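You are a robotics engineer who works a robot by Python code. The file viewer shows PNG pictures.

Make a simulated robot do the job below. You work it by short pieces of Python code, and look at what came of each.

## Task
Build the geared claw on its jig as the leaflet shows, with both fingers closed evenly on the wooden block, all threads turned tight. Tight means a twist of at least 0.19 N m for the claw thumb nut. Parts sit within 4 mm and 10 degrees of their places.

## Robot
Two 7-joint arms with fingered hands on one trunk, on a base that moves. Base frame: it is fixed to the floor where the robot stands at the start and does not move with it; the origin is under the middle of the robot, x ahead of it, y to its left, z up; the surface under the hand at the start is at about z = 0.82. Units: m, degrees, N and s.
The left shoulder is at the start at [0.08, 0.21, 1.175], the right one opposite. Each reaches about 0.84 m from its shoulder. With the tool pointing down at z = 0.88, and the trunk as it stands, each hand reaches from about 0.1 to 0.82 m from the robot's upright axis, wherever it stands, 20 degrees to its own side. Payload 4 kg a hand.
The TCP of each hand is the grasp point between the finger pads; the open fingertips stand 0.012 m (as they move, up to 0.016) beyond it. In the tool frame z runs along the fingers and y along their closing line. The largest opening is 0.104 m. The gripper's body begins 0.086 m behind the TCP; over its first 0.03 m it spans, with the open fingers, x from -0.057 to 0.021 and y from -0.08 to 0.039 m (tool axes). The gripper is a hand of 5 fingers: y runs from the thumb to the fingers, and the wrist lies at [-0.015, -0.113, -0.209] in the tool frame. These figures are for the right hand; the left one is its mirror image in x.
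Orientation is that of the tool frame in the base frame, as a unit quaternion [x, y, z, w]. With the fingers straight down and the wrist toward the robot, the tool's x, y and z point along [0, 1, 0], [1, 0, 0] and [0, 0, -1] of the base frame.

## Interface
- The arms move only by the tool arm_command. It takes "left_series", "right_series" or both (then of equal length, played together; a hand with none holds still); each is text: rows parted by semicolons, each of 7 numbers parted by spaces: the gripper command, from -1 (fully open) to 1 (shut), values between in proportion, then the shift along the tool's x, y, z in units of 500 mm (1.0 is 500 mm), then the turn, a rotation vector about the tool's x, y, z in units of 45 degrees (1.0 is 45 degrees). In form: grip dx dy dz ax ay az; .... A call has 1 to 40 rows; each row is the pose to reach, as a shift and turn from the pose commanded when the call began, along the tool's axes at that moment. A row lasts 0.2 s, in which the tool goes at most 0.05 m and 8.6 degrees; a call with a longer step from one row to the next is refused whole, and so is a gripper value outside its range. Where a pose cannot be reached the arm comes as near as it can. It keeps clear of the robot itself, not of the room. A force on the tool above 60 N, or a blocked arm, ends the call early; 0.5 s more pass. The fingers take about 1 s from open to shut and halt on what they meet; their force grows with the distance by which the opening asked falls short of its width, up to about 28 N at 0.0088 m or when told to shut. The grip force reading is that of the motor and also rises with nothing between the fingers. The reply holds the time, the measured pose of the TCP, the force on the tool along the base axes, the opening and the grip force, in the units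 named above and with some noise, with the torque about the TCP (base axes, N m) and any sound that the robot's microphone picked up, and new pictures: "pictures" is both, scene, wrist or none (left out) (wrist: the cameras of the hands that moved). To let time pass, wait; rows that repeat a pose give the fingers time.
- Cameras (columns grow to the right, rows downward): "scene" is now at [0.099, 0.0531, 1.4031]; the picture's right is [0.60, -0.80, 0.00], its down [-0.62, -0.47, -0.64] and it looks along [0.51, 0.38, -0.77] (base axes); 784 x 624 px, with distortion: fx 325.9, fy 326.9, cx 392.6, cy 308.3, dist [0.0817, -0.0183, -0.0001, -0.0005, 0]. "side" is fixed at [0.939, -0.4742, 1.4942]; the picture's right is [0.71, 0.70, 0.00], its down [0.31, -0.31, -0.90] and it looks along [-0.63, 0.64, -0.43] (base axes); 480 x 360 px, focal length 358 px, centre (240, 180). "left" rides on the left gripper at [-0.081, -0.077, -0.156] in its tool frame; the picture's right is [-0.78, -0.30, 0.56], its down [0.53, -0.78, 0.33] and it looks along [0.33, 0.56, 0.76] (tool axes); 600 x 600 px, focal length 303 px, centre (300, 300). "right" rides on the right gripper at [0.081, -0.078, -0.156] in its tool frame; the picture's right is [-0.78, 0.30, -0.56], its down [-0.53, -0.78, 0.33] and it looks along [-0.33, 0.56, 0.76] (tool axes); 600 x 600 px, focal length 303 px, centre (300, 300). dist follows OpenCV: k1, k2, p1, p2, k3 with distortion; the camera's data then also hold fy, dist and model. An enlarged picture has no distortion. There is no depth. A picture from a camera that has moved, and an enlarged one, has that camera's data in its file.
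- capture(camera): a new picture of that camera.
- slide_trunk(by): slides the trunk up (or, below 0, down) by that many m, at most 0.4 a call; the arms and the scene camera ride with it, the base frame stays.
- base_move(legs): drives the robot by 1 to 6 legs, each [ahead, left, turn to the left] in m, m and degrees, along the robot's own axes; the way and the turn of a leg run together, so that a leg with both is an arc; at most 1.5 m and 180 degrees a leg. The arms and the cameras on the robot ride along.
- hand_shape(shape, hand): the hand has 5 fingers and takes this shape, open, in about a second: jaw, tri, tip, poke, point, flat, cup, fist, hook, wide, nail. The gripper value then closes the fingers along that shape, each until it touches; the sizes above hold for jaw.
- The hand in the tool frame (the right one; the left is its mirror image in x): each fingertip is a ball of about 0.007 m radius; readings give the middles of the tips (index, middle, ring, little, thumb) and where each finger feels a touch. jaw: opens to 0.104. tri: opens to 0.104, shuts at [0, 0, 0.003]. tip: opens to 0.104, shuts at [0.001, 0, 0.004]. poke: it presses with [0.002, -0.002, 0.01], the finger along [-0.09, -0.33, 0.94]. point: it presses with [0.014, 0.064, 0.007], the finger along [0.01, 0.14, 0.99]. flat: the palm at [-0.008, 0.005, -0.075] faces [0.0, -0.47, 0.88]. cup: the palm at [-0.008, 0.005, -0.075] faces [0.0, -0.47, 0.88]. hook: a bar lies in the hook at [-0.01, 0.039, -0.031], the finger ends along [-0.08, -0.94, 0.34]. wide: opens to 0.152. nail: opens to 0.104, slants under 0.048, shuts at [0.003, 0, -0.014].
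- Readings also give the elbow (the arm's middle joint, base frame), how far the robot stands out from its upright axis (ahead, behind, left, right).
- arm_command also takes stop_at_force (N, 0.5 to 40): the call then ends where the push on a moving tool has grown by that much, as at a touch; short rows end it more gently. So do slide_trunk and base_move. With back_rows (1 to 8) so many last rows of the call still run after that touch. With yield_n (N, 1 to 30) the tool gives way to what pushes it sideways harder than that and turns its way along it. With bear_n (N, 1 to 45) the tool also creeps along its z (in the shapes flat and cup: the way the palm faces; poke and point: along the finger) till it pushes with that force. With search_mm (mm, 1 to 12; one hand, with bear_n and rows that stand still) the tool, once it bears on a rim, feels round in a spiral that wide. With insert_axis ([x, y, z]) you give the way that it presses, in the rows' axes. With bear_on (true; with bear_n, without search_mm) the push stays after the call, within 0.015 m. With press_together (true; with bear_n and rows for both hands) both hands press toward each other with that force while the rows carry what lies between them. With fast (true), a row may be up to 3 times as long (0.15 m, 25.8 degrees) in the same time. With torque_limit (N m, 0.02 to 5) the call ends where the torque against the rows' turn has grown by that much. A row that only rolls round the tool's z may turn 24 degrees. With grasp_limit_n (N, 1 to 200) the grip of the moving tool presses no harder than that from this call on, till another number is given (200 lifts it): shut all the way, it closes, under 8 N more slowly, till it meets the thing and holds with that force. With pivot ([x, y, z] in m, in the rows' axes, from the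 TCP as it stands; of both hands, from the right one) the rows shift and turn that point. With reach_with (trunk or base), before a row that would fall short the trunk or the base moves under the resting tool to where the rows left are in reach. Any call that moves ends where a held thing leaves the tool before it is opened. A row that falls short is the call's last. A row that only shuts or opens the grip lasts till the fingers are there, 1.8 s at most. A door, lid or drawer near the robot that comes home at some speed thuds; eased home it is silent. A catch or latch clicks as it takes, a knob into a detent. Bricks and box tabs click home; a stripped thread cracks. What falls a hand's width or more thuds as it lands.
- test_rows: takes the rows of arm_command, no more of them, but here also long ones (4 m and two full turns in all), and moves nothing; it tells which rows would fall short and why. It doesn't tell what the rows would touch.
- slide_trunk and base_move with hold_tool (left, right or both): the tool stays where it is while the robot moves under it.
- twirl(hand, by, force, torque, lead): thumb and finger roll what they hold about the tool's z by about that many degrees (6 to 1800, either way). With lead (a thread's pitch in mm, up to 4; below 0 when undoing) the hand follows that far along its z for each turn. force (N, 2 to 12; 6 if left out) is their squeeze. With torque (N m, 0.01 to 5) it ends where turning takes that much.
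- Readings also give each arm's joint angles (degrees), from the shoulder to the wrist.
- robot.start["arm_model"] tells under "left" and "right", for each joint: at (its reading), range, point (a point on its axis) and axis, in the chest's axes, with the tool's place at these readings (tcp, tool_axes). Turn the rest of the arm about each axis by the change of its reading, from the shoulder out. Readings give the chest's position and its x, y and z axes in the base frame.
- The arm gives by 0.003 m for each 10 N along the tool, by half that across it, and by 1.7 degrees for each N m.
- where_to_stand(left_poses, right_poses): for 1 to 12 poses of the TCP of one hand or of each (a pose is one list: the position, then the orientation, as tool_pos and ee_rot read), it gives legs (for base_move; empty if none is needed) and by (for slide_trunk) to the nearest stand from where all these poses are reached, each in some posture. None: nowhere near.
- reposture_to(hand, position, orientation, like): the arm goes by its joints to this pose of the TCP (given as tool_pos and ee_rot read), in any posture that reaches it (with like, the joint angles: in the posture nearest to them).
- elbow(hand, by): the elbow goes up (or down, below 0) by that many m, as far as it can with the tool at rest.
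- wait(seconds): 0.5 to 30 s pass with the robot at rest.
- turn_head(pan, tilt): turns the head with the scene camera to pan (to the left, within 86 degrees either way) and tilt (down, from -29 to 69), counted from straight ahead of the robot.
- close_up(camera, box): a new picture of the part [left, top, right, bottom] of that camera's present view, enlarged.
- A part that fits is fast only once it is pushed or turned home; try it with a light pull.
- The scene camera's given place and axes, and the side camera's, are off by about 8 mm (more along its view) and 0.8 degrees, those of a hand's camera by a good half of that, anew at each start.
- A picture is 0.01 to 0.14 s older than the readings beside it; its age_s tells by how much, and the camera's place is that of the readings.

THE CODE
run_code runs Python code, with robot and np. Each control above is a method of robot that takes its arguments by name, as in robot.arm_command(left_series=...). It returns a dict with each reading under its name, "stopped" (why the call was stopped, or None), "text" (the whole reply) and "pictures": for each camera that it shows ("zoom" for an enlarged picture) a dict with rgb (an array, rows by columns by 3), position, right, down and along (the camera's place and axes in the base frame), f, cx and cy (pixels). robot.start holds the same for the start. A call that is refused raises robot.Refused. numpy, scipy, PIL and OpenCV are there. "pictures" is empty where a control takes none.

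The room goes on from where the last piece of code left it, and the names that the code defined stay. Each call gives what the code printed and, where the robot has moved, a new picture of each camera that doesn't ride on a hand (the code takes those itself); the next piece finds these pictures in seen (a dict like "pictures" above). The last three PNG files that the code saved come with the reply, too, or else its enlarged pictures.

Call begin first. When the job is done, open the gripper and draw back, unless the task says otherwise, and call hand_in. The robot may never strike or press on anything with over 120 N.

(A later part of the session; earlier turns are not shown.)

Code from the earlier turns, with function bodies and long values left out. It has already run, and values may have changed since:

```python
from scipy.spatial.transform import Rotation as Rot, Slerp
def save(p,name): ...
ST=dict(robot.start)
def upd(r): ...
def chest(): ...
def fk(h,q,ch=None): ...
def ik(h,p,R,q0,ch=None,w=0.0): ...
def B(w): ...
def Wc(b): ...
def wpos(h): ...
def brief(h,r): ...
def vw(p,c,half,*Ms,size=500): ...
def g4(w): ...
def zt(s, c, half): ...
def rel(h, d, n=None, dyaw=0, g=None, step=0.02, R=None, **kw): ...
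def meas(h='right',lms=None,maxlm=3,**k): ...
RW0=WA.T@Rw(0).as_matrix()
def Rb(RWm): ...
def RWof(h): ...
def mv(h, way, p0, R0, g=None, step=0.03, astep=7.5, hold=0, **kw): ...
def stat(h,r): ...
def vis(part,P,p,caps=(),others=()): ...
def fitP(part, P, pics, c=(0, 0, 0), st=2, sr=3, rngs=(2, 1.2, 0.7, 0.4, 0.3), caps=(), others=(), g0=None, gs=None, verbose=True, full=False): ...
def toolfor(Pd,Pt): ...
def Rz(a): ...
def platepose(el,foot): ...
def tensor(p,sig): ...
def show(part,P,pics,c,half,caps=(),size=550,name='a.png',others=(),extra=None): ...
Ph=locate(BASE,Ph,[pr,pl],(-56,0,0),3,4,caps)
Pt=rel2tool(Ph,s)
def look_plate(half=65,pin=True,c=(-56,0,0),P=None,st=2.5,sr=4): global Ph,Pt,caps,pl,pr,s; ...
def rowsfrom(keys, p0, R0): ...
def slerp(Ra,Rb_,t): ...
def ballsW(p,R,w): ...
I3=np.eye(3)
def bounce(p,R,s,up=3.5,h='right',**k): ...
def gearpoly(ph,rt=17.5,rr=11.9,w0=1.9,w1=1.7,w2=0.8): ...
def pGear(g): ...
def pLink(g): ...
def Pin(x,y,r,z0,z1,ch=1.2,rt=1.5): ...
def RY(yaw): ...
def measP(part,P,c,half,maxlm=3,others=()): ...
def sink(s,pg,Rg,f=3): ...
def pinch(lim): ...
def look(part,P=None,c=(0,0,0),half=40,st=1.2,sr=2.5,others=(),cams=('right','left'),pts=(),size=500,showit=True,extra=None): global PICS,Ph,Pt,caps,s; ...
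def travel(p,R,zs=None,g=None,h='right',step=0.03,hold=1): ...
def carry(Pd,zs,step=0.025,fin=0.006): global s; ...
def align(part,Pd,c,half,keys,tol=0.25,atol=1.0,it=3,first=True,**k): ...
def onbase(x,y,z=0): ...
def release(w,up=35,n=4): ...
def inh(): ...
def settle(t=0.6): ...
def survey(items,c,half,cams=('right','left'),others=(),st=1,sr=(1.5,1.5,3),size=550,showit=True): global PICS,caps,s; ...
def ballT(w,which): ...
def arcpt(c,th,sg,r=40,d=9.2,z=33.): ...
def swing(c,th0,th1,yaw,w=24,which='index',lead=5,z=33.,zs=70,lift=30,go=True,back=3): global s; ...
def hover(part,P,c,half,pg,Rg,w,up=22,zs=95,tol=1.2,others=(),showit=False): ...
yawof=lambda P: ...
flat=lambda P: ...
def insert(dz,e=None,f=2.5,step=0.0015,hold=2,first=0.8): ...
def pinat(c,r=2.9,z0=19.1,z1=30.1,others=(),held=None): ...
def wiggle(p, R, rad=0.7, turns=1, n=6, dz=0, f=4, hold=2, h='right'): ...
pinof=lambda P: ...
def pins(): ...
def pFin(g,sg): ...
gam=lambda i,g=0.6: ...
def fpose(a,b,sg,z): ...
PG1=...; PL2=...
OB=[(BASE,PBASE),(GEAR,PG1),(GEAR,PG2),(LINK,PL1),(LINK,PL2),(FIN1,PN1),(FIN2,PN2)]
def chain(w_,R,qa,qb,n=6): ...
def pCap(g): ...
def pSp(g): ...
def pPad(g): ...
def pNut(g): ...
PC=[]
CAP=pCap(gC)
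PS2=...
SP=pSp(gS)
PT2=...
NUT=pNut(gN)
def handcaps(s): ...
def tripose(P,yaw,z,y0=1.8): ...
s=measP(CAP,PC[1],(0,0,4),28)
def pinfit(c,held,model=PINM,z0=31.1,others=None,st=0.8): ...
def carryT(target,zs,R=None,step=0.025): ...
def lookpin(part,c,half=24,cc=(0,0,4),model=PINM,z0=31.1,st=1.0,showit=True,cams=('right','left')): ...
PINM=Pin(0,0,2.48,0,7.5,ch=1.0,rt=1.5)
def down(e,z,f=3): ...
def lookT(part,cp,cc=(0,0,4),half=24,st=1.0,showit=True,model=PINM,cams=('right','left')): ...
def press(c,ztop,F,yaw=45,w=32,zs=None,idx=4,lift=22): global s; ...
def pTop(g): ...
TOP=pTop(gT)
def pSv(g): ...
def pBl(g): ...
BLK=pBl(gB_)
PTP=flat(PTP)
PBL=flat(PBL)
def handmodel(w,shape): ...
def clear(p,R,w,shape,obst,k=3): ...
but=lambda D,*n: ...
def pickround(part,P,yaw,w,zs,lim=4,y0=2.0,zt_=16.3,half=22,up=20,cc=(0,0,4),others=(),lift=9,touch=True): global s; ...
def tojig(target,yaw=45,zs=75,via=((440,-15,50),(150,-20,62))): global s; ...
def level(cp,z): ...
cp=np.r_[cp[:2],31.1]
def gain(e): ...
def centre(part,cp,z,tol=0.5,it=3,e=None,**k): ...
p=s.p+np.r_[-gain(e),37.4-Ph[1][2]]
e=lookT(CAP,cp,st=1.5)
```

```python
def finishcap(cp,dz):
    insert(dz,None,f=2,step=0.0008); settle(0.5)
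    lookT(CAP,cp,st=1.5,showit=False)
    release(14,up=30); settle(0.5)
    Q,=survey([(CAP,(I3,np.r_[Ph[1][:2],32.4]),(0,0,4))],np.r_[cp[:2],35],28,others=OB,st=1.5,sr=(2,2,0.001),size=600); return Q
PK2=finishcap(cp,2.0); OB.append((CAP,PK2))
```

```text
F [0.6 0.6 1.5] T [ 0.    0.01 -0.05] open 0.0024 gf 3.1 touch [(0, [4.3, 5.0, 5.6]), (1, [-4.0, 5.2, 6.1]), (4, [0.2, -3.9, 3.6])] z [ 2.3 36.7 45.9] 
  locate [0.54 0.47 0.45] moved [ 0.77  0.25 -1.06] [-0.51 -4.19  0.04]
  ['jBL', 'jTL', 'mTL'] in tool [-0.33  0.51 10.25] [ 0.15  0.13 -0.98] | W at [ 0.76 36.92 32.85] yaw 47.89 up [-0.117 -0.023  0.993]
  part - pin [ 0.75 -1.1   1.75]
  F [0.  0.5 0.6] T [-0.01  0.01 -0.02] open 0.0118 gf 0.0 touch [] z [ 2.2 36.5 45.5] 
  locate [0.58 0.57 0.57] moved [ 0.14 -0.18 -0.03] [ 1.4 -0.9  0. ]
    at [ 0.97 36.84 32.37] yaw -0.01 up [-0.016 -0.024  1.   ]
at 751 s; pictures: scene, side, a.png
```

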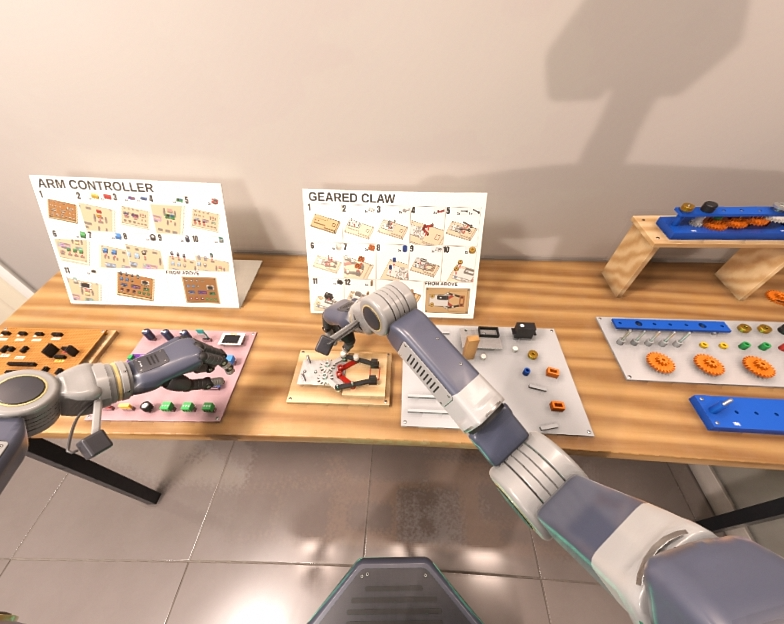

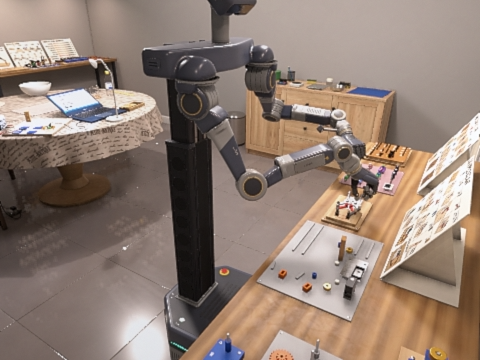

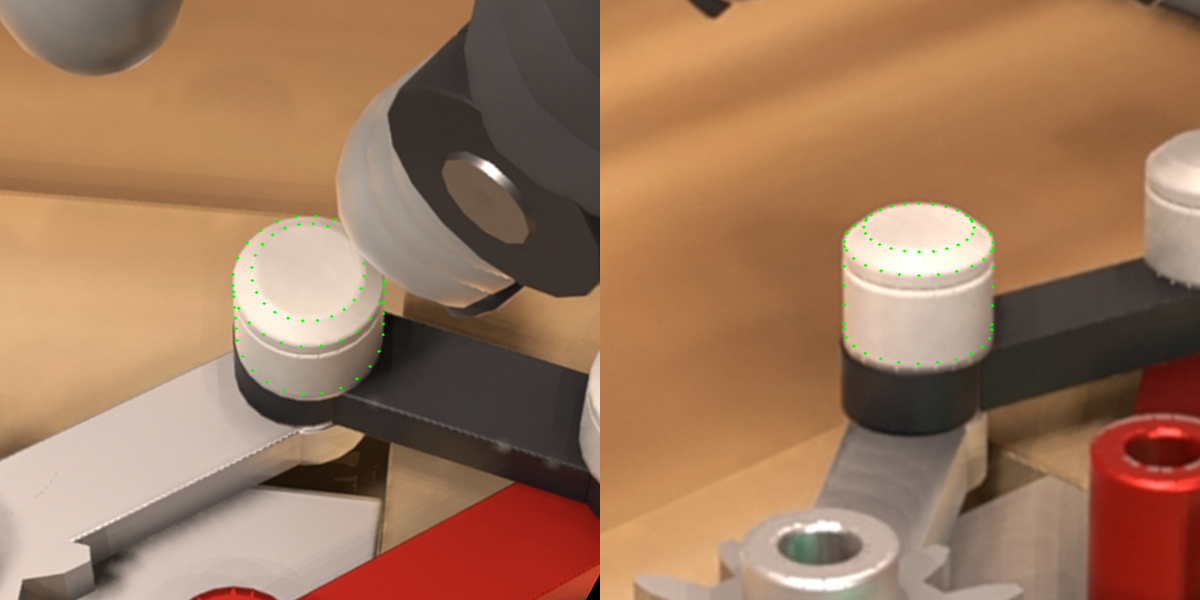

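```python
def descend(part,P,pg,Rg,cc=(0,0,4),half=22,others=(),stages=(9,2.5),tol=0.9,extra=0.5):
    global s
    for dz in stages:
        for k in range(3):
            t=np.r_[s.p[:2]-gain(s.p-pg),pg[2]+dz]
            way=[(np.r_[t[:2],s.p[2]-1],Rg),(t,Rg)] if k==0 else [(t+[0,0,2],Rg),(t,Rg)]
            r=mv('right',way,s.p,s.Rt,step=0.003,hold=1,stop_at_force=2.5); settle(0.5)
            s=measP(part,P,cc,half,others=others); print('   at',(s.p-pg).round(2)); assert not r['stopped'] and s.score>0.35
            if np.linalg.norm((s.p-pg)[:2])<tol or dz<5: break
    t=np.r_[s.p[:2]-0.6*gain(s.p-pg),pg[2]-0.3]
    r=mv('right',[(t,Rg)],s.p,s.Rt,step=0.0007,hold=2,stop_at_force=2); stat('right',r)
    if r['stopped'] and extra: r=rel('right',[0,0,-max(extra,0.6)],n=1,hold=2); stat('right',r)
    settle(0.5); s=measP(part,P,cc,half,others=others); print('   at',(s.p-pg).round(2))
pg,Rg=tripose(PC[0],-1,16.3,2.6)
s=hover(CAP,PC[0],(0,0,4),22,pg,Rg,14,up=22,zs=110,tol=1.2); assert s.score>0.4
descend(CAP,PC[0],pg,Rg)
save(vw(zt(s,PC[0][1],35),PC[0][1]+[0,5,5],33,size=600),'a.png')
```

```text
right t=758 W [317.8  58.9  38.4] yaw -0.8 z [-0.002 -0.001 -1.   ] F [0.1 0.5 0.2] T [ 0.01 -0.   -0.03] open 0.0118 gf 0.0 | stop: None
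  measP ['mTL'] part seen off by [ 0.07 -0.02  0.08] score 0.73
  hover err [ 0.73 -0.37 -0.92] [ 0.03 -0.12 -0.16]
  measP ['mTL'] part seen off by [-0.23  0.39  0.14] score 0.76
   at [-0.2   0.02  8.13]
  measP ['mTL'] part seen off by [-0.2   0.29  0.13] score 0.77
   at [-0.22 -0.18  3.26]
STOPPED: stopped in row 7 (right hand): the force on the tool changed by as much as was asked; the commanded pose now lies on the row's line, as far along as the tool got
  F [ 0.2 -1.6  1. ] T [0.04 0.   0.  ] open 0.0122 gf 0.1 touch [(1, [-8.1, 25.3, 4.9])] z [319.2  57.6  17.2] stopped in row 7 (right hand): the force on the tool changed by as much as was asked; the commanded pose now lies on the row's line, as far along as the tool got
  F [ 0.1 -1.6  3. ] T [ 0.03 -0.02  0.01] open 0.0121 gf 0.1 touch [(1, [-7.4, 24.7, 3.3]), (4, [3.5, -17.7, 13.6])] z [317.6  58.5  16.3] 
  measP ['mTL'] part seen off by [-0.42  0.28 -0.01] score 0.73
   at [-0.04  0.72 -0.55]
at 766 s; pictures: scene, side, a.png
```

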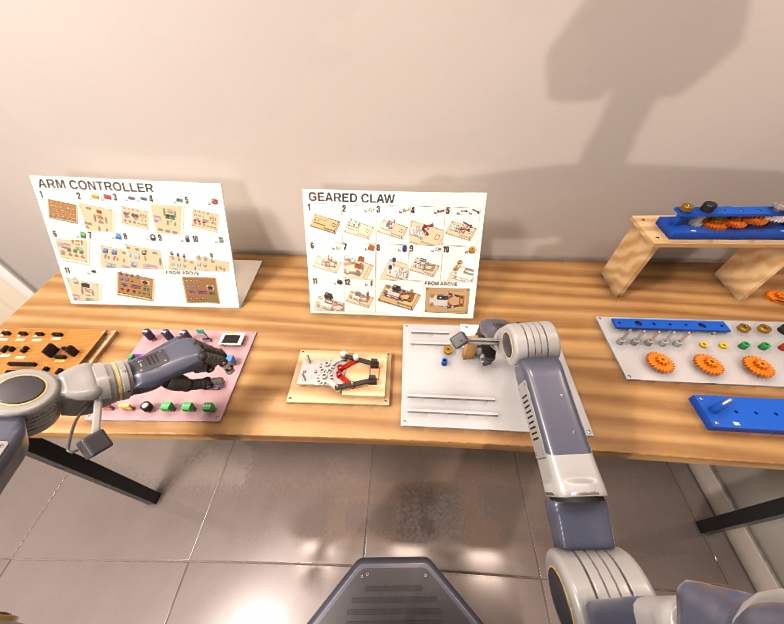

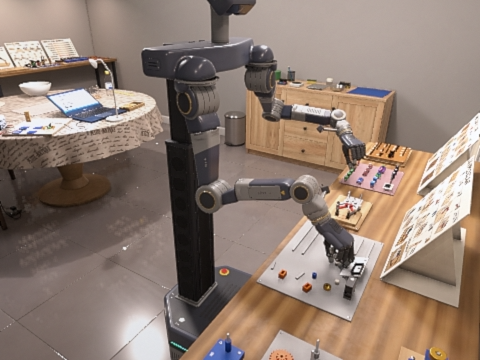

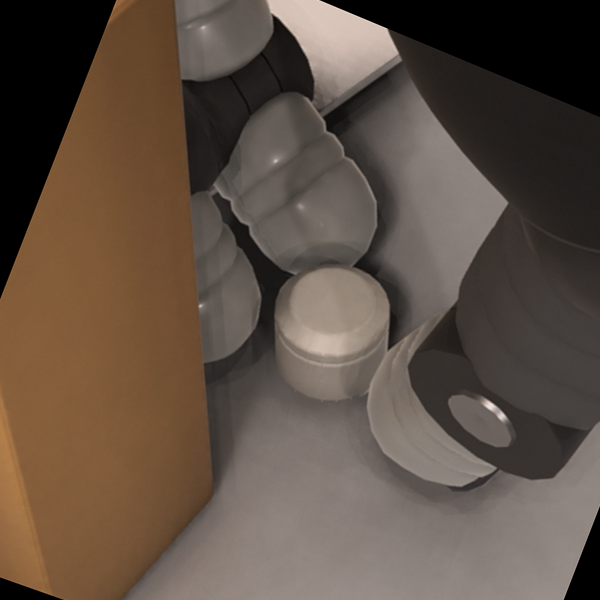

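```python
pinch(4)
r=rel('right',[0,-1,2],n=2); r=rel('right',[3,-6,10],step=0.003,hold=1); stat('right',r); settle(0.5)
look(CAP,(I3,PC[0][1]+[3,-7,12]),(0,0,4),26,st=2.5,sr=(3,3,0.001),size=600,cams=('right',),others=[(BLK,PBL)])
```

```text
F [-0.3 -0.8  2.9] T [-0.06  0.01 -0.03] open 0.0015 gf 4.0 touch [(0, [5.3, 4.8, 5.1]), (1, [-3.3, 3.5, 3.6]), (4, [2.1, -8.7, 7.5])] z [317.6  58.2  16.4] 
  F [-0.6 -0.6 -0.6] T [0.02 0.01 0.02] open 0.0041 gf 4.8 touch [(0, [5.1, 4.6, 4.1]), (1, [-3.5, 4.3, 4.1]), (4, [-1.2, -4.4, 3.0])] z [321.9  52.1  29. ] 
  locate [0.66 0.63 0.63] moved [-1.72 -2.11  2.75] [-5.54  2.87  0.  ]
  ['mTL'] in tool [ 2.26 -1.08  5.11] [-0.052  0.096 -0.994] | W at [319.05  50.56  18.88] yaw -0.14 up [0.05  0.096 0.994]
at 770 s; pictures: scene, side, a.png
```

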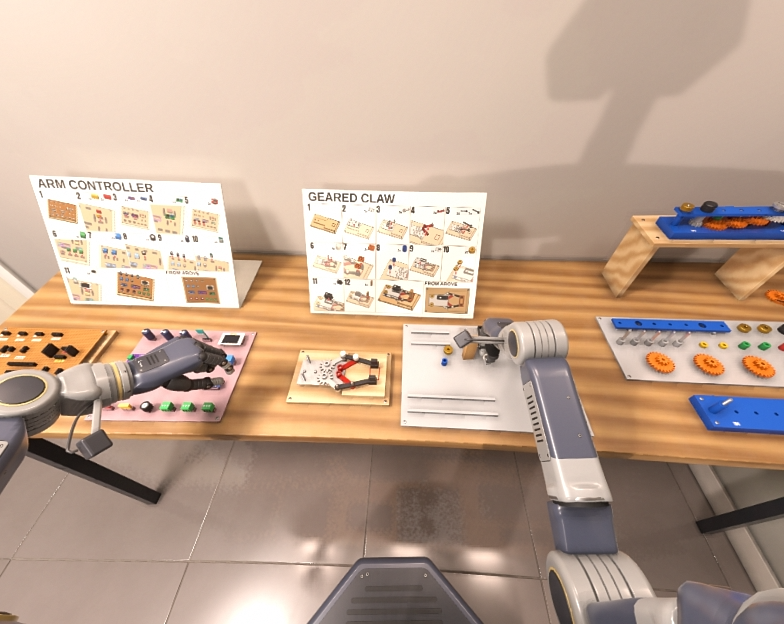

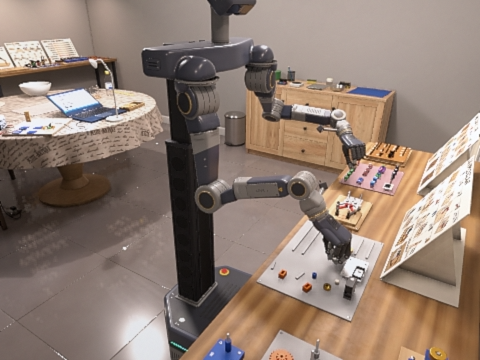

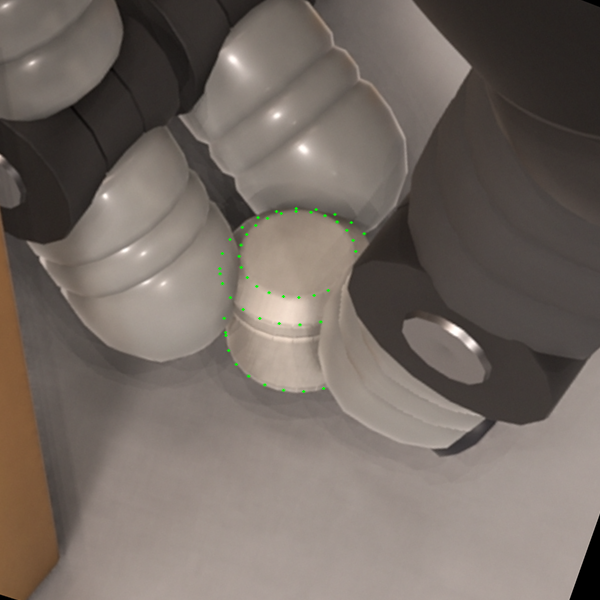

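```python
Pt=(RW0.T,np.array([0.5,1.0,12.3]))
r=mv('right',[(np.array([340,-15,42.]),s.Rt)],s.p,s.Rt,step=0.012,hold=1); settle(0.5); s=meas()
cp=pinof(PL2); tojig([cp[0],cp[1],50],via=((300,-25,50),(150,-30,62)))
cp,e=lookpin(CAP,cp,st=2,model=PINM)
```

```text
F [-0.5  0.8  0. ] T [0.   0.01 0.01] open 0.0037 gf 4.5 touch [(0, [5.4, 5.5, 3.7]), (1, [-4.1, 5.5, 4.0]), (4, [0.4, -5.1, 3.3])] z [ 30.5 -31.3  75.6] 
  F [-0.   0.3  0.6] T [-0.01 -0.02 -0.01] open 0.0038 gf 4.0 touch [(0, [4.9, 4.4, 4.2]), (1, [-4.6, 5.8, 4.4]), (4, [-0.5, -5.0, 2.8])] z [ 29.5 -31.1  63.1] 
  locate [0.58 0.57 0.57] moved [ 0.01 -0.14 -0.2 ] [-2.47 -3.08  0.  ]
  ['jBL'] in tool [0.59 0.9  8.5 ] [ 0.008  0.068 -0.998] | W at [ 29.62 -31.64  51.03] yaw 45.01 up [-0.047  0.04   0.998]
  pin at [ 29.66 -32.94  31.04] score 0.59
  part - pin [-0.04  1.3  19.99]
at 778 s; pictures: scene, side, a.png
```

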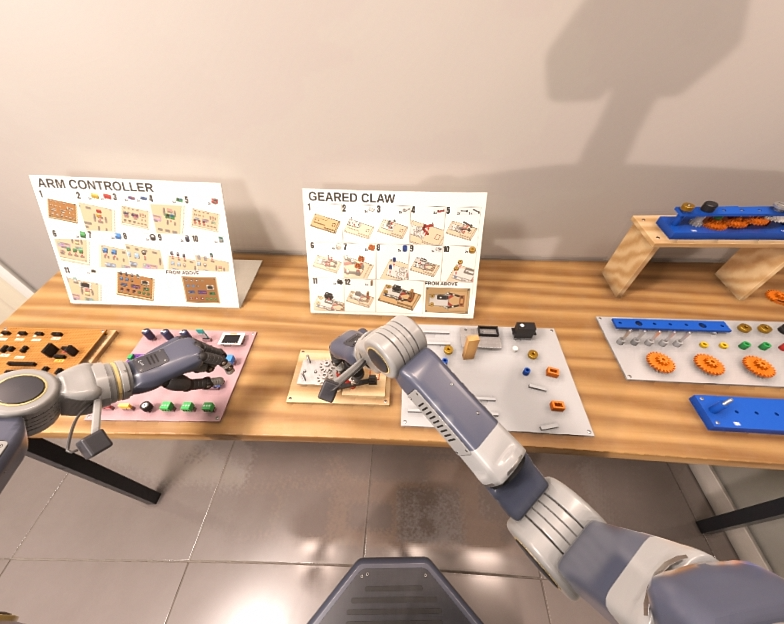

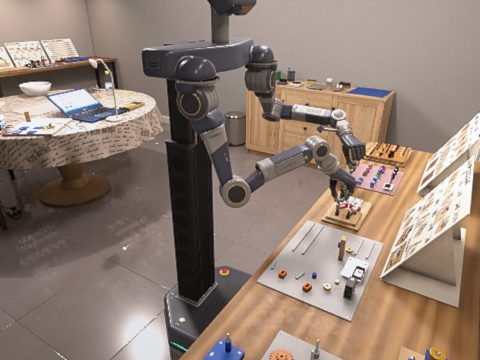

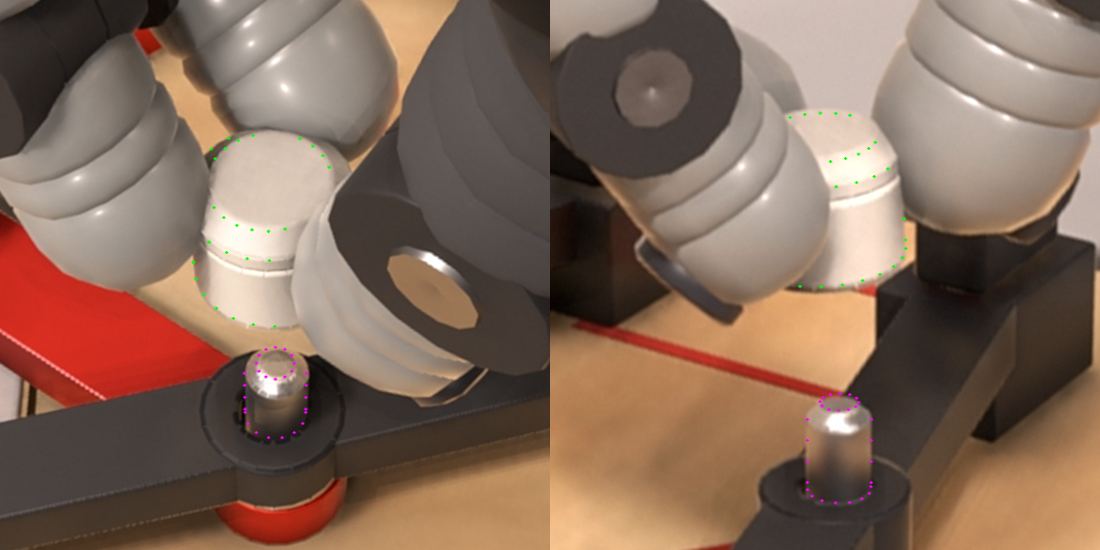

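```python
cp=np.r_[cp[:2],31.1]; level(cp,42); e=centre(CAP,cp,41.2,it=3,showit=False)
assert np.linalg.norm(e[:2])<1.0
p=s.p+np.r_[-gain(e),37.4-Ph[1][2]]
wiggle(p,s.Rt,0.45,1,dz=1.4,f=2.5); settle(0.5)
e=lookT(CAP,cp,st=1.5); print(s.p)
```

```text
locate [0.56 0.55 0.55] moved [ 0.25 -0.33  0.63] [ 1.45 -1.06  0.  ]
  ['jBR', 'jBL'] in tool [0.65 0.52 7.85] [ 0.039  0.064 -0.997] | W at [ 29.57 -33.77  41.97] yaw 44.99 up [-0.026 -0.019  0.999]
  part - pin [-0.08 -0.84 10.87]
  locate [0.53 0.53 0.53] moved [-0.21  0.38 -0.52] [-0.26  0.5   0.  ]
  ['jBL'] in tool [0.54 0.91 8.4 ] [ 0.029  0.061 -0.998] | W at [ 30.46 -32.8   41.48] yaw 44.94 up [-0.017 -0.015  1.   ]
  part - pin [ 0.8   0.14 10.38]
  locate [0.55 0.54 0.54] moved [ 0.09 -0.5   0.6 ] [-0.3   0.43  0.  ]
  ['jBR', 'jBL'] in tool [0.83 0.53 7.77] [ 0.02   0.059 -0.998] | W at [ 29.31 -33.16  41.48] yaw 44.94 up [-0.011 -0.009  1.   ]
  part - pin [-0.35 -0.22 10.38]
  F [-0.   0.4 -0.1] T [0.02 0.03 0.02] open 0.0025 gf 4.0 touch [(0, [4.9, 6.2, 4.5]), (1, [-4.6, 4.8, 3.5]), (4, [0.2, -5.2, 4.0])] z [ 31.8 -33.4  49. ] 
  locate [0.53 0.52 0.5 ] moved [-0.13  0.15 -0.44] [ 4.65 -2.4  -0.02]
  ['jBR', 'jBL'] in tool [0.81 0.7  8.23] [ 0.107  0.031 -0.994] | W at [ 29.73 -33.7   35.77] yaw 44.83 up [-0.053 -0.089  0.995]
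  part - pin [ 0.07 -0.76  4.67]
[ 30.9555 -34.2753  47.9164]
at 788 s; pictures: scene, side, a.png
```

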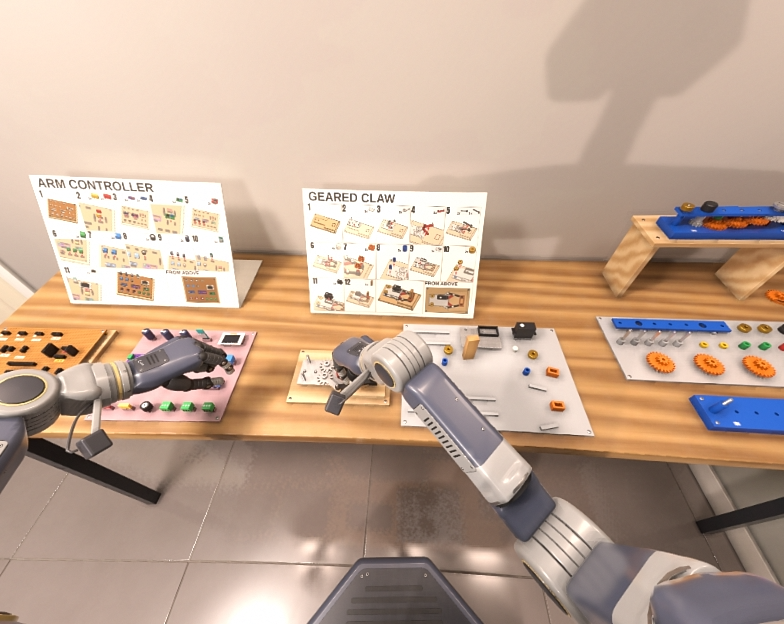

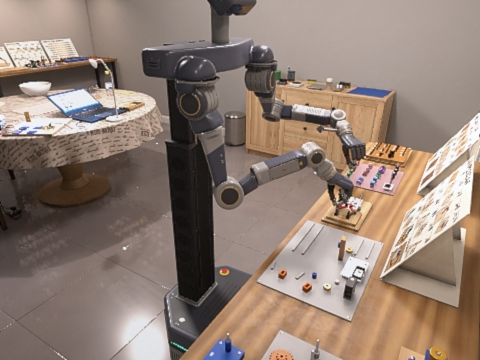

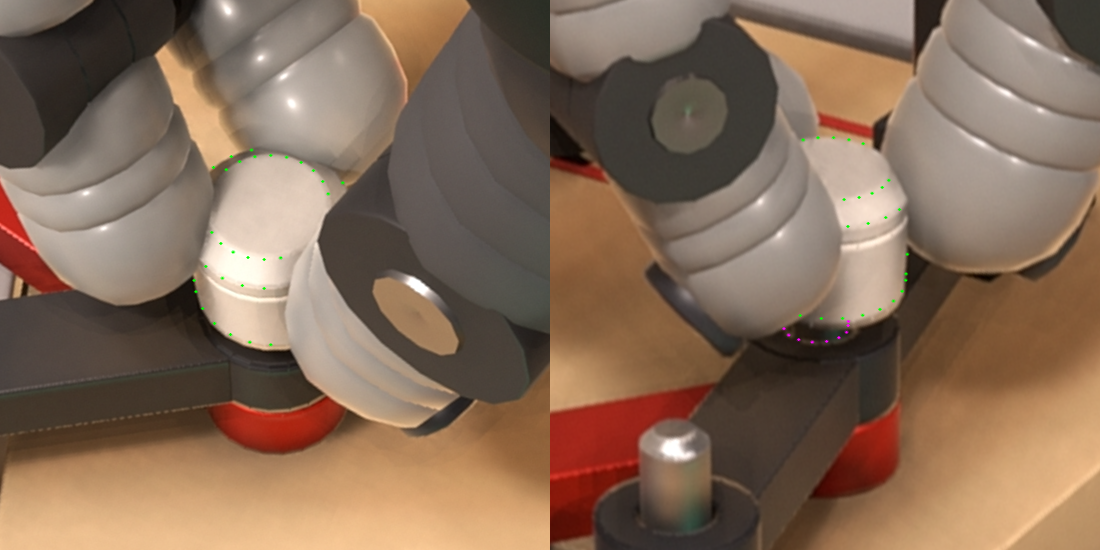

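```python
def finishcap(cp,dz,e=None):
    insert(dz,e,f=2,step=0.0008); settle(0.5)
    lookT(CAP,cp,st=1.5,showit=False)
    release(14,up=30); settle(0.5)
    Q,=survey([(CAP,(I3,np.r_[Ph[1][:2],32.4]),(0,0,4))],np.r_[cp[:2],35],28,others=OB,st=1.5,sr=(2,2,0.001),size=600); return Q
PK3=finishcap(cp,2.0,np.array([[0,-0.5,0]])); OB.append((CAP,PK3))
```

```text
F [ 0.5 -0.3 -0. ] T [-0.01  0.02  0.02] open 0.004 gf 4.2 touch [(0, [5.7, 6.6, 3.9]), (1, [-4.0, 5.2, 4.4]), (4, [-1.2, -3.2, 2.3])] z [ 30.6 -32.1  45.2] 
  locate [0.49 0.49 0.46] moved [-0.39 -0.33 -0.22] [-0.59  0.46  0.  ]
  ['jBR', 'jBL'] in tool [1.32 0.73 8.45] [ 0.094  0.033 -0.995] | W at [ 28.97 -33.24  33.2 ] yaw 44.84 up [-0.045 -0.08   0.996]
  part - pin [-0.68 -0.31  2.1 ]
  F [0.1 0.3 0.1] T [-0.01  0.    0.03] open 0.0137 gf 0.0 touch [] z [ 30.6 -32.1  45.3] 
  locate [0.5  0.5  0.49] moved [ 0.06 -0.47  0.07] [ 0.94 -1.18  0.  ]
    at [ 29.12 -33.65  32.47] yaw -0.01 up [-0.021 -0.016  1.   ]
at 793 s; pictures: scene, side, a.png
```

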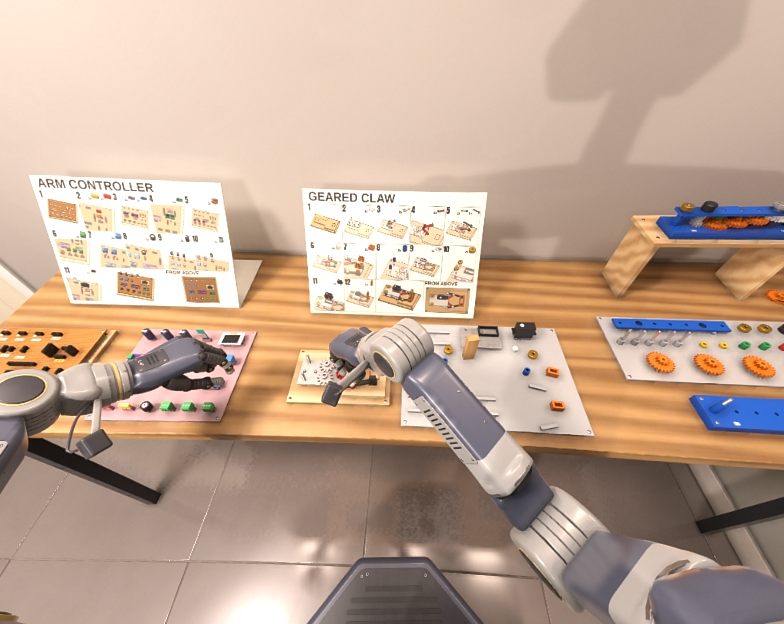

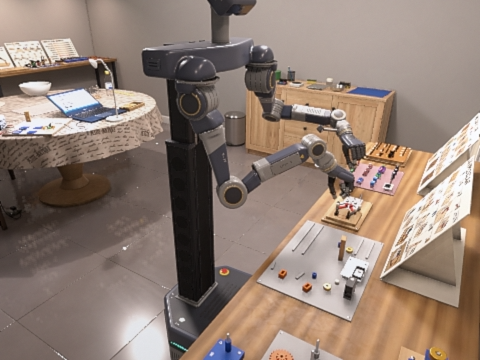

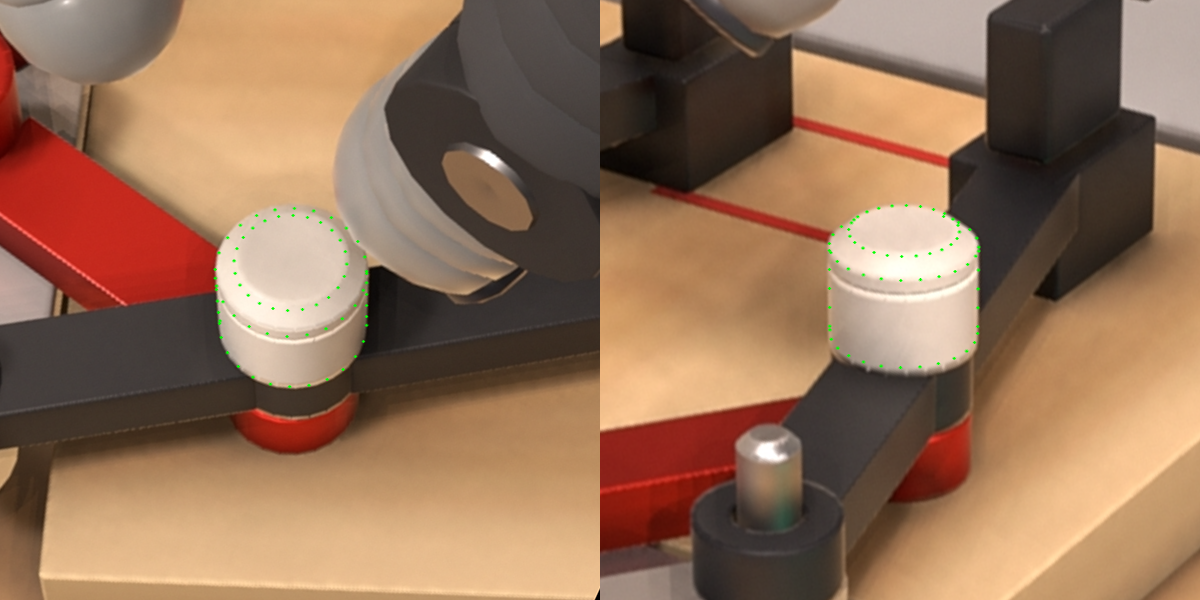

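```python
ch_=chest(); chl=(ch_[0]-[0,0,0.10],ch_[1])
for z_ in (16.3,60,90):
    p_,R_=tripose(PC[2],115,z_,2.2); q,e_,mg=ik('right',B(p_),Rb(R_),np.array([30,50,-30,50,60,-90,-110.]),ch=chl,w=0.3); print(z_,q.round(0),'%.2f %.0f'%(e_,mg),Wc(fk('right',q,chl)[2][3]).round(0))
travel([380,10,100],RY(60),zs=100)
r=upd(robot.slide_trunk(by=-0.10,hold_tool='both')); print(r['stopped'],wpos('right').round(1),wpos('left').round(1),ST['right_joint angles'],ST['left_joint angles'],Wc(np.array(ST['left_elbow'])).round(0))
```

```text
16.3 [  28.   76.  -71.   20.  100. -102. -119.] 0.00 13 [ 482. -152.  252.]
60 [  30.   80.  -72.   25.  103. -105. -114.] 0.00 10 [ 493. -153.  271.]
90 [  31.   84.  -75.   26.  108. -107. -112.] 0.00 8 [ 499. -153.  290.]
right t=797 W [380.7  10.   98.7] yaw 60.2 z [-0.006  0.002 -1.   ] F [0.3 0.  0.3] T [-0.04 -0.02 -0.01] open 0.0139 gf 0.1 | stop: None
None [381.   10.5  98.9] [-205.5  -56.    94. ] [33.9, 42.7, -13.2, 88.9, 50.8, -112.3, -52.3] [-86.3, -62.5, 95.8, 94.1, 114.8, -60.1, -62.2] [-338. -481.  192.]
at 799 s; pictures: scene, side
```

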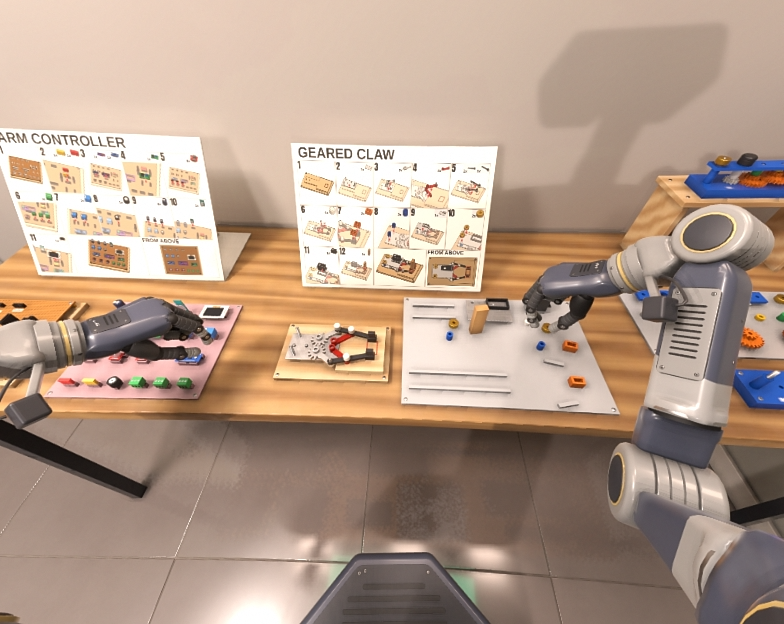

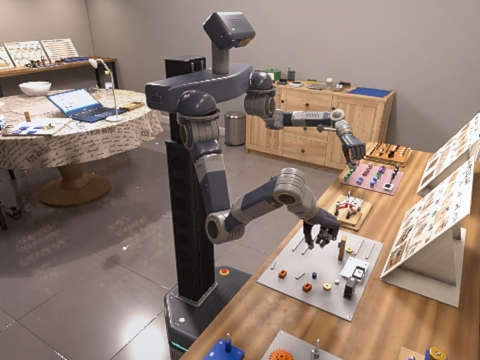

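```python
pg,Rg=tripose(PC[2],114,16.3,2.0)
r=mv('right',[(np.array([392,60,75.]),RY(90)),(pg+[0,0,52],Rg)],wpos('right'),RWof('right'),g=g4(14),step=0.02,hold=1); brief('right',r); settle(0.6); print(ST['right_joint angles'])
s=meas(); print([o[0] for o in s.ob],s.p); caps=handcaps(s)
p1=zt(s,(400,60,8),55)
for nm,(a,P),c_ in (('cap',(CAP,PC[2]),(0,0,4)),('sp',(SP,PS2),(0,0,4)),('nut',(NUT,PT2),(0,0,4)),('top',(TOP,PTP),(0,-20,3))):
    Q=fitP(a,P,[p1],c_,(1,1,0.05),(0,0,1 if nm=='top' else 0),(2,1.2,0.7,0.4,0.3),caps,verbose=False,full=True); print(nm,(Q[0][1]-P[1]).round(2),'%.2f'%Q[2])
save(vw(p1,(400,60,8),52,np.vstack([vis(a,P,p1,caps) for a,P in ((CAP,PC[2]),(SP,PS2),(NUT,PT2),(TOP,PTP))]),size=750),'a.png'); save(s.raw,'b.png')
```

```text
right t=801 W [398.9  88.4  68.2] yaw 114.0 z [-0.     0.002 -1.   ] F [ 0.6  0.1 -0.5] T [-0.02  0.01 -0.01] open 0.0139 gf 0.0 | stop: None
[26.1, 73.4, -33.7, 27.1, 66.2, -113.8, -113.4]
['mTR', 'mBL', 'jTR'] [397.2129  86.3258  67.6477]
cap [-0.15 -0.03 -0.  ] 0.61
sp [ 0.    0.02 -0.  ] 0.85
nut [-0.03 -0.01  0.  ] 0.82
top [-0.46  0.13  0.  ] 0.10
at 802 s; pictures: scene, side, a.png, b.png
```

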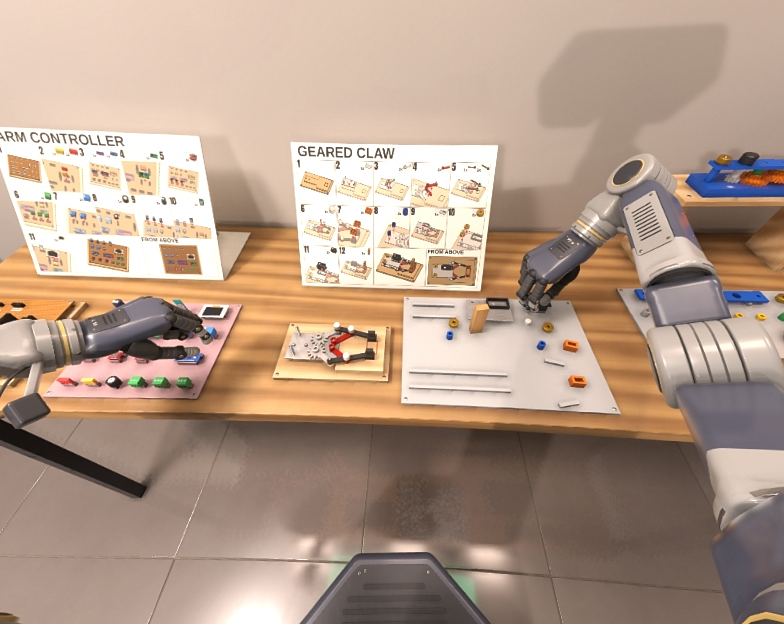

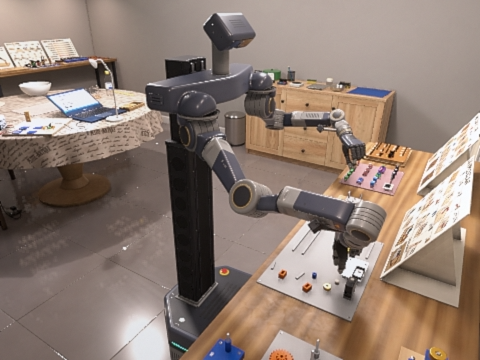

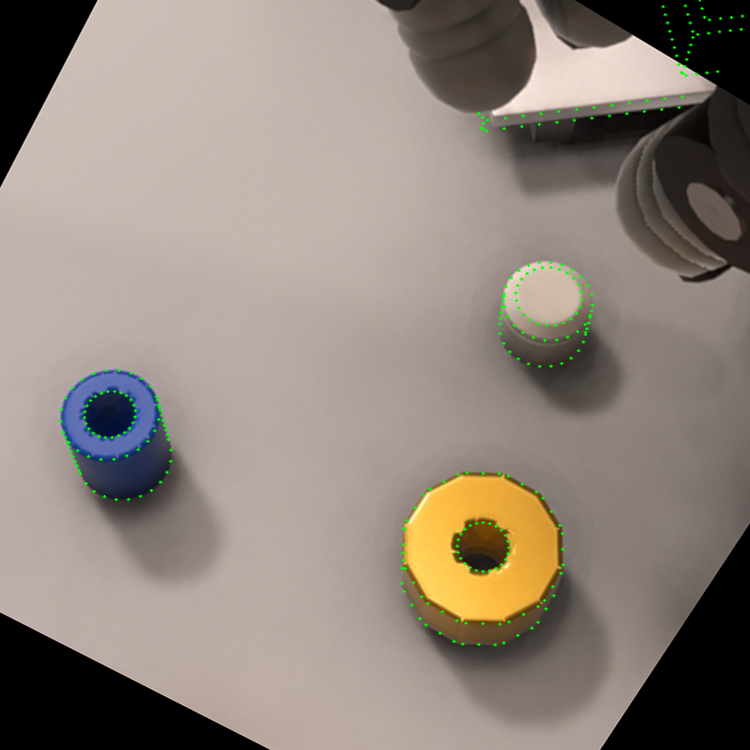

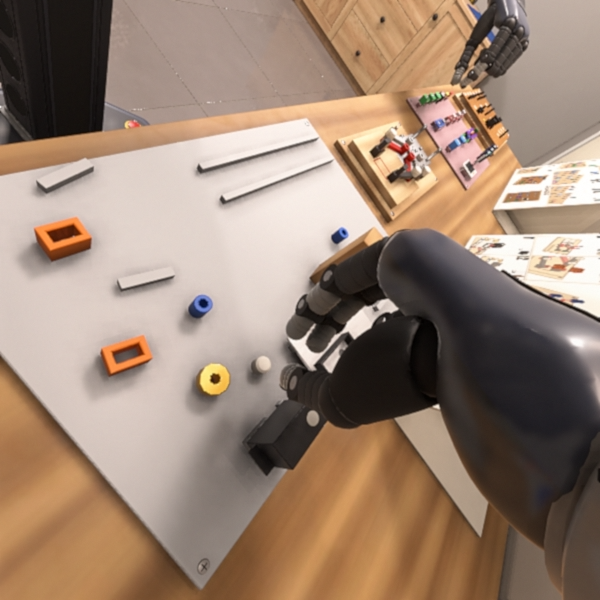

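```python
for dz in (32,18):
    t=np.r_[s.p[:2]-gain(s.p-pg),pg[2]+dz]
    r=mv('right',[(np.r_[t[:2],s.p[2]-1],Rg),(t,Rg)],s.p,s.Rt,step=0.003,hold=1,stop_at_force=2); stat('right',r); settle(0.5)
    s=measP(CAP,PC[2],(0,0,4),22); print('   at',(s.p-pg).round(2)); assert not r['stopped']
save(s.raw,'a.png'); z=robot.close_up(camera='side',box=[315,235,390,310])['pictures']['zoom']; save(z,'b.png')
z=robot.close_up(camera='scene',box=[480,255,590,345])['pictures']['zoom']; save(z,'c.png')
```

```text
F [ 0.8 -0.6  0.5] T [ 0.   -0.03 -0.04] open 0.0139 gf 0.0 touch [] z [396.3  87.8  48. ] 
  measP ['mTR', 'mBL', 'jTR'] part seen off by [ 0.06  0.13 -0.02] score 0.67
   at [-0.01  0.78 31.02]
  F [-0.7  0.1 -0.5] T [-0.02 -0.01  0.  ] open 0.0139 gf 0.0 touch [] z [396.8  86.4  34.5] 
  measP ['mBL', 'jTR', 'jBR'] part seen off by [-0.04  0.02  0.02] score 0.62
   at [-0.04 -0.04 18.23]
at 806 s; pictures: scene, side, a.png, b.png, c.png
```

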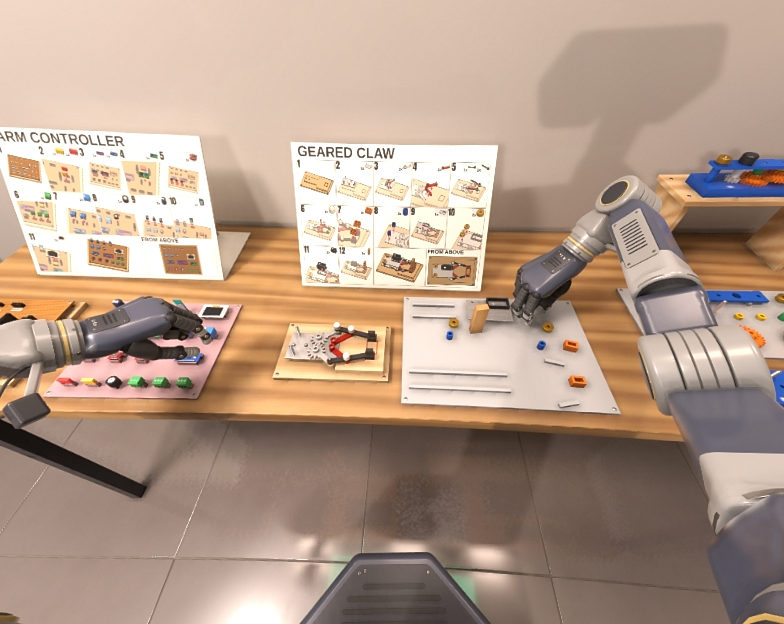

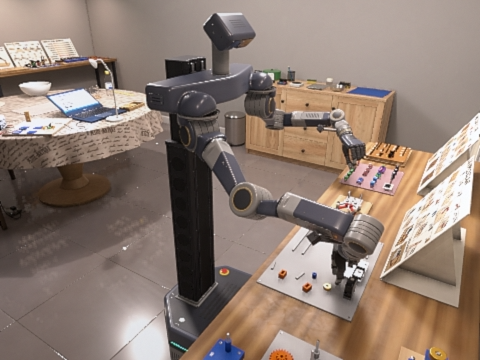

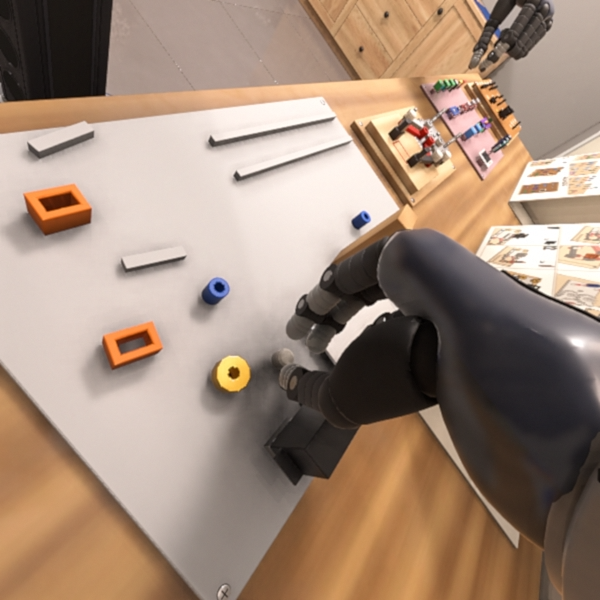

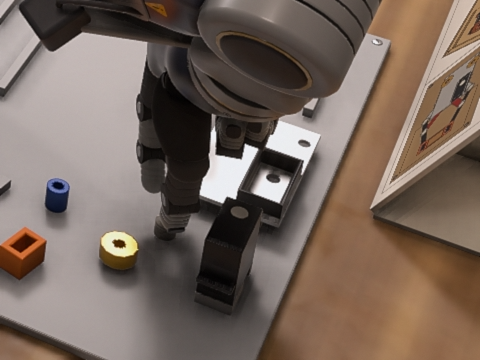

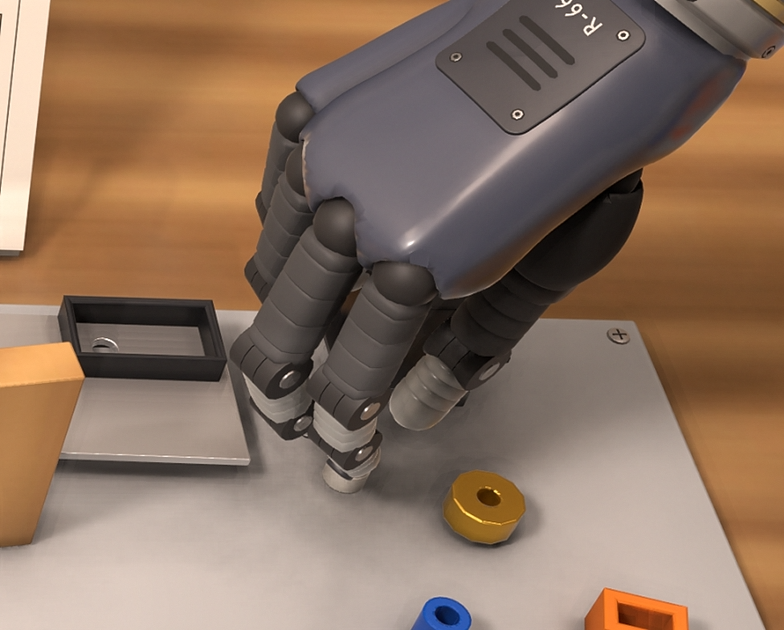

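```python
descend(CAP,PC[2],pg,Rg)
save(vw(zt(s,PC[2][1],35),PC[2][1]+[0,0,5],33,size=600),'a.png')
z=robot.close_up(camera='side',box=[315,235,390,310])['pictures']['zoom']; save(z,'b.png')
```

```text
measP ['mBL', 'jTR', 'jBR'] part seen off by [-0.14  0.39  0.18] score 0.71
   at [-0.05  0.6  10.04]
  measP ['mBL', 'jBR', 'rTR'] part seen off by [0.04 0.62 0.14] score 0.52
   at [ 0.22 -0.49  1.68]
  F [ 0.  -0.1  0.3] T [-0.03 -0.01  0.  ] open 0.0139 gf 0.0 touch [] z [396.3  86.7  16.2] 
  measP ['mBL', 'jBR', 'rTR'] part seen off by [0.07 0.7  0.15] score 0.54
   at [ 1.01 -0.11  0.23]
at 811 s; pictures: scene, side, a.png, b.png
```

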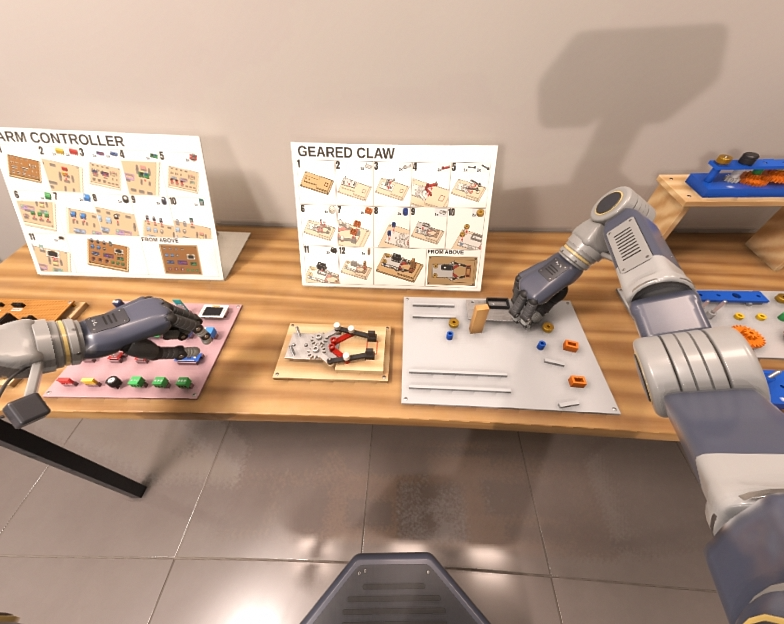

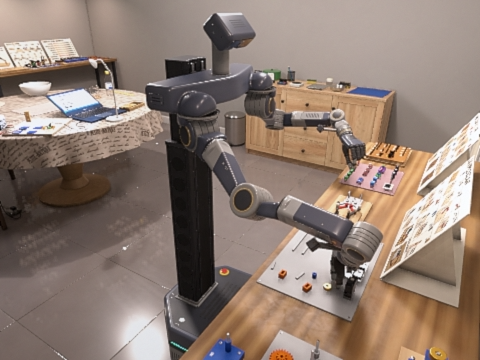

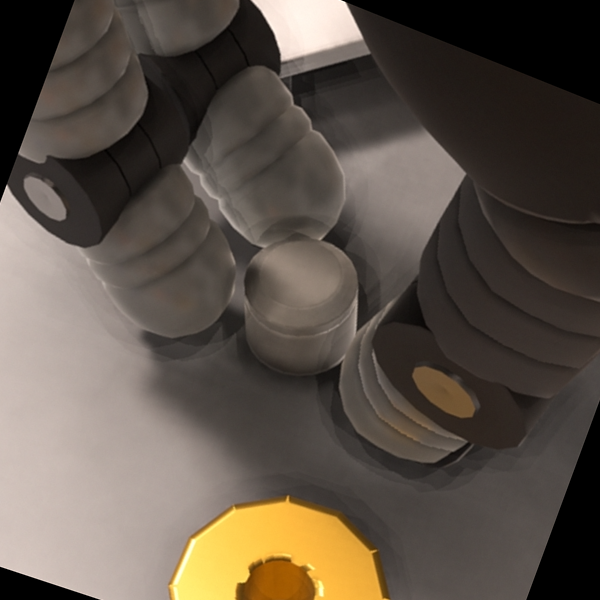

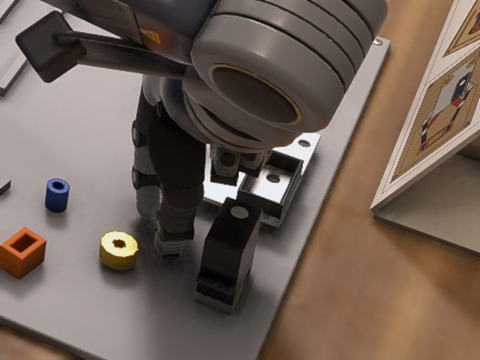

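```python
r=rel('right',[0,0,-0.7],n=1,hold=2); stat('right',r)
pinch(4)
r=rel('right',[0,-1,8],step=0.003,hold=1); stat('right',r); settle(0.5)
look(CAP,(I3,PC[2][1]+[0,-1,8]),(0,0,4),26,st=1.5,sr=(2,2,0.001),size=600,cams=('right',))
assert all(r['right_touch'][i] for i in (0,1,4))
```

```text
F [-0.   0.2  1.2] T [-0.05 -0.02  0.03] open 0.014 gf 0.1 touch [(4, [4.2, -17.6, 11.4])] z [396.1  87.1  16.1] 
  F [0.4 0.6 2.4] T [0.02 0.01 0.01] open 0.0048 gf 4.5 touch [(0, [6.3, 6.9, 4.4]), (1, [-5.3, 4.9, 5.9]), (4, [1.0, -6.3, 5.4])] z [397.4  86.8  17.3] 
  F [-0.3  1.1 -0.4] T [ 0.02 -0.01  0.01] open 0.0046 gf 4.1 touch [(0, [4.4, 6.6, 3.9]), (1, [-4.9, 5.0, 3.3]), (4, [0.3, -4.1, 2.6])] z [396.6  84.4  23.3] 
  locate [0.53 0.53 0.29] moved [ 1.4  -1.52 -0.82] [ 1.27 -7.18  0.01]
  ['mBL', 'jTR', 'jBR'] in tool [0.94 1.   8.02] [-0.03   0.122 -0.992] | W at [396.14  82.73  11.19] yaw -0.07 up [-0.125 -0.022  0.992]
at 815 s; pictures: scene, side, a.png
```

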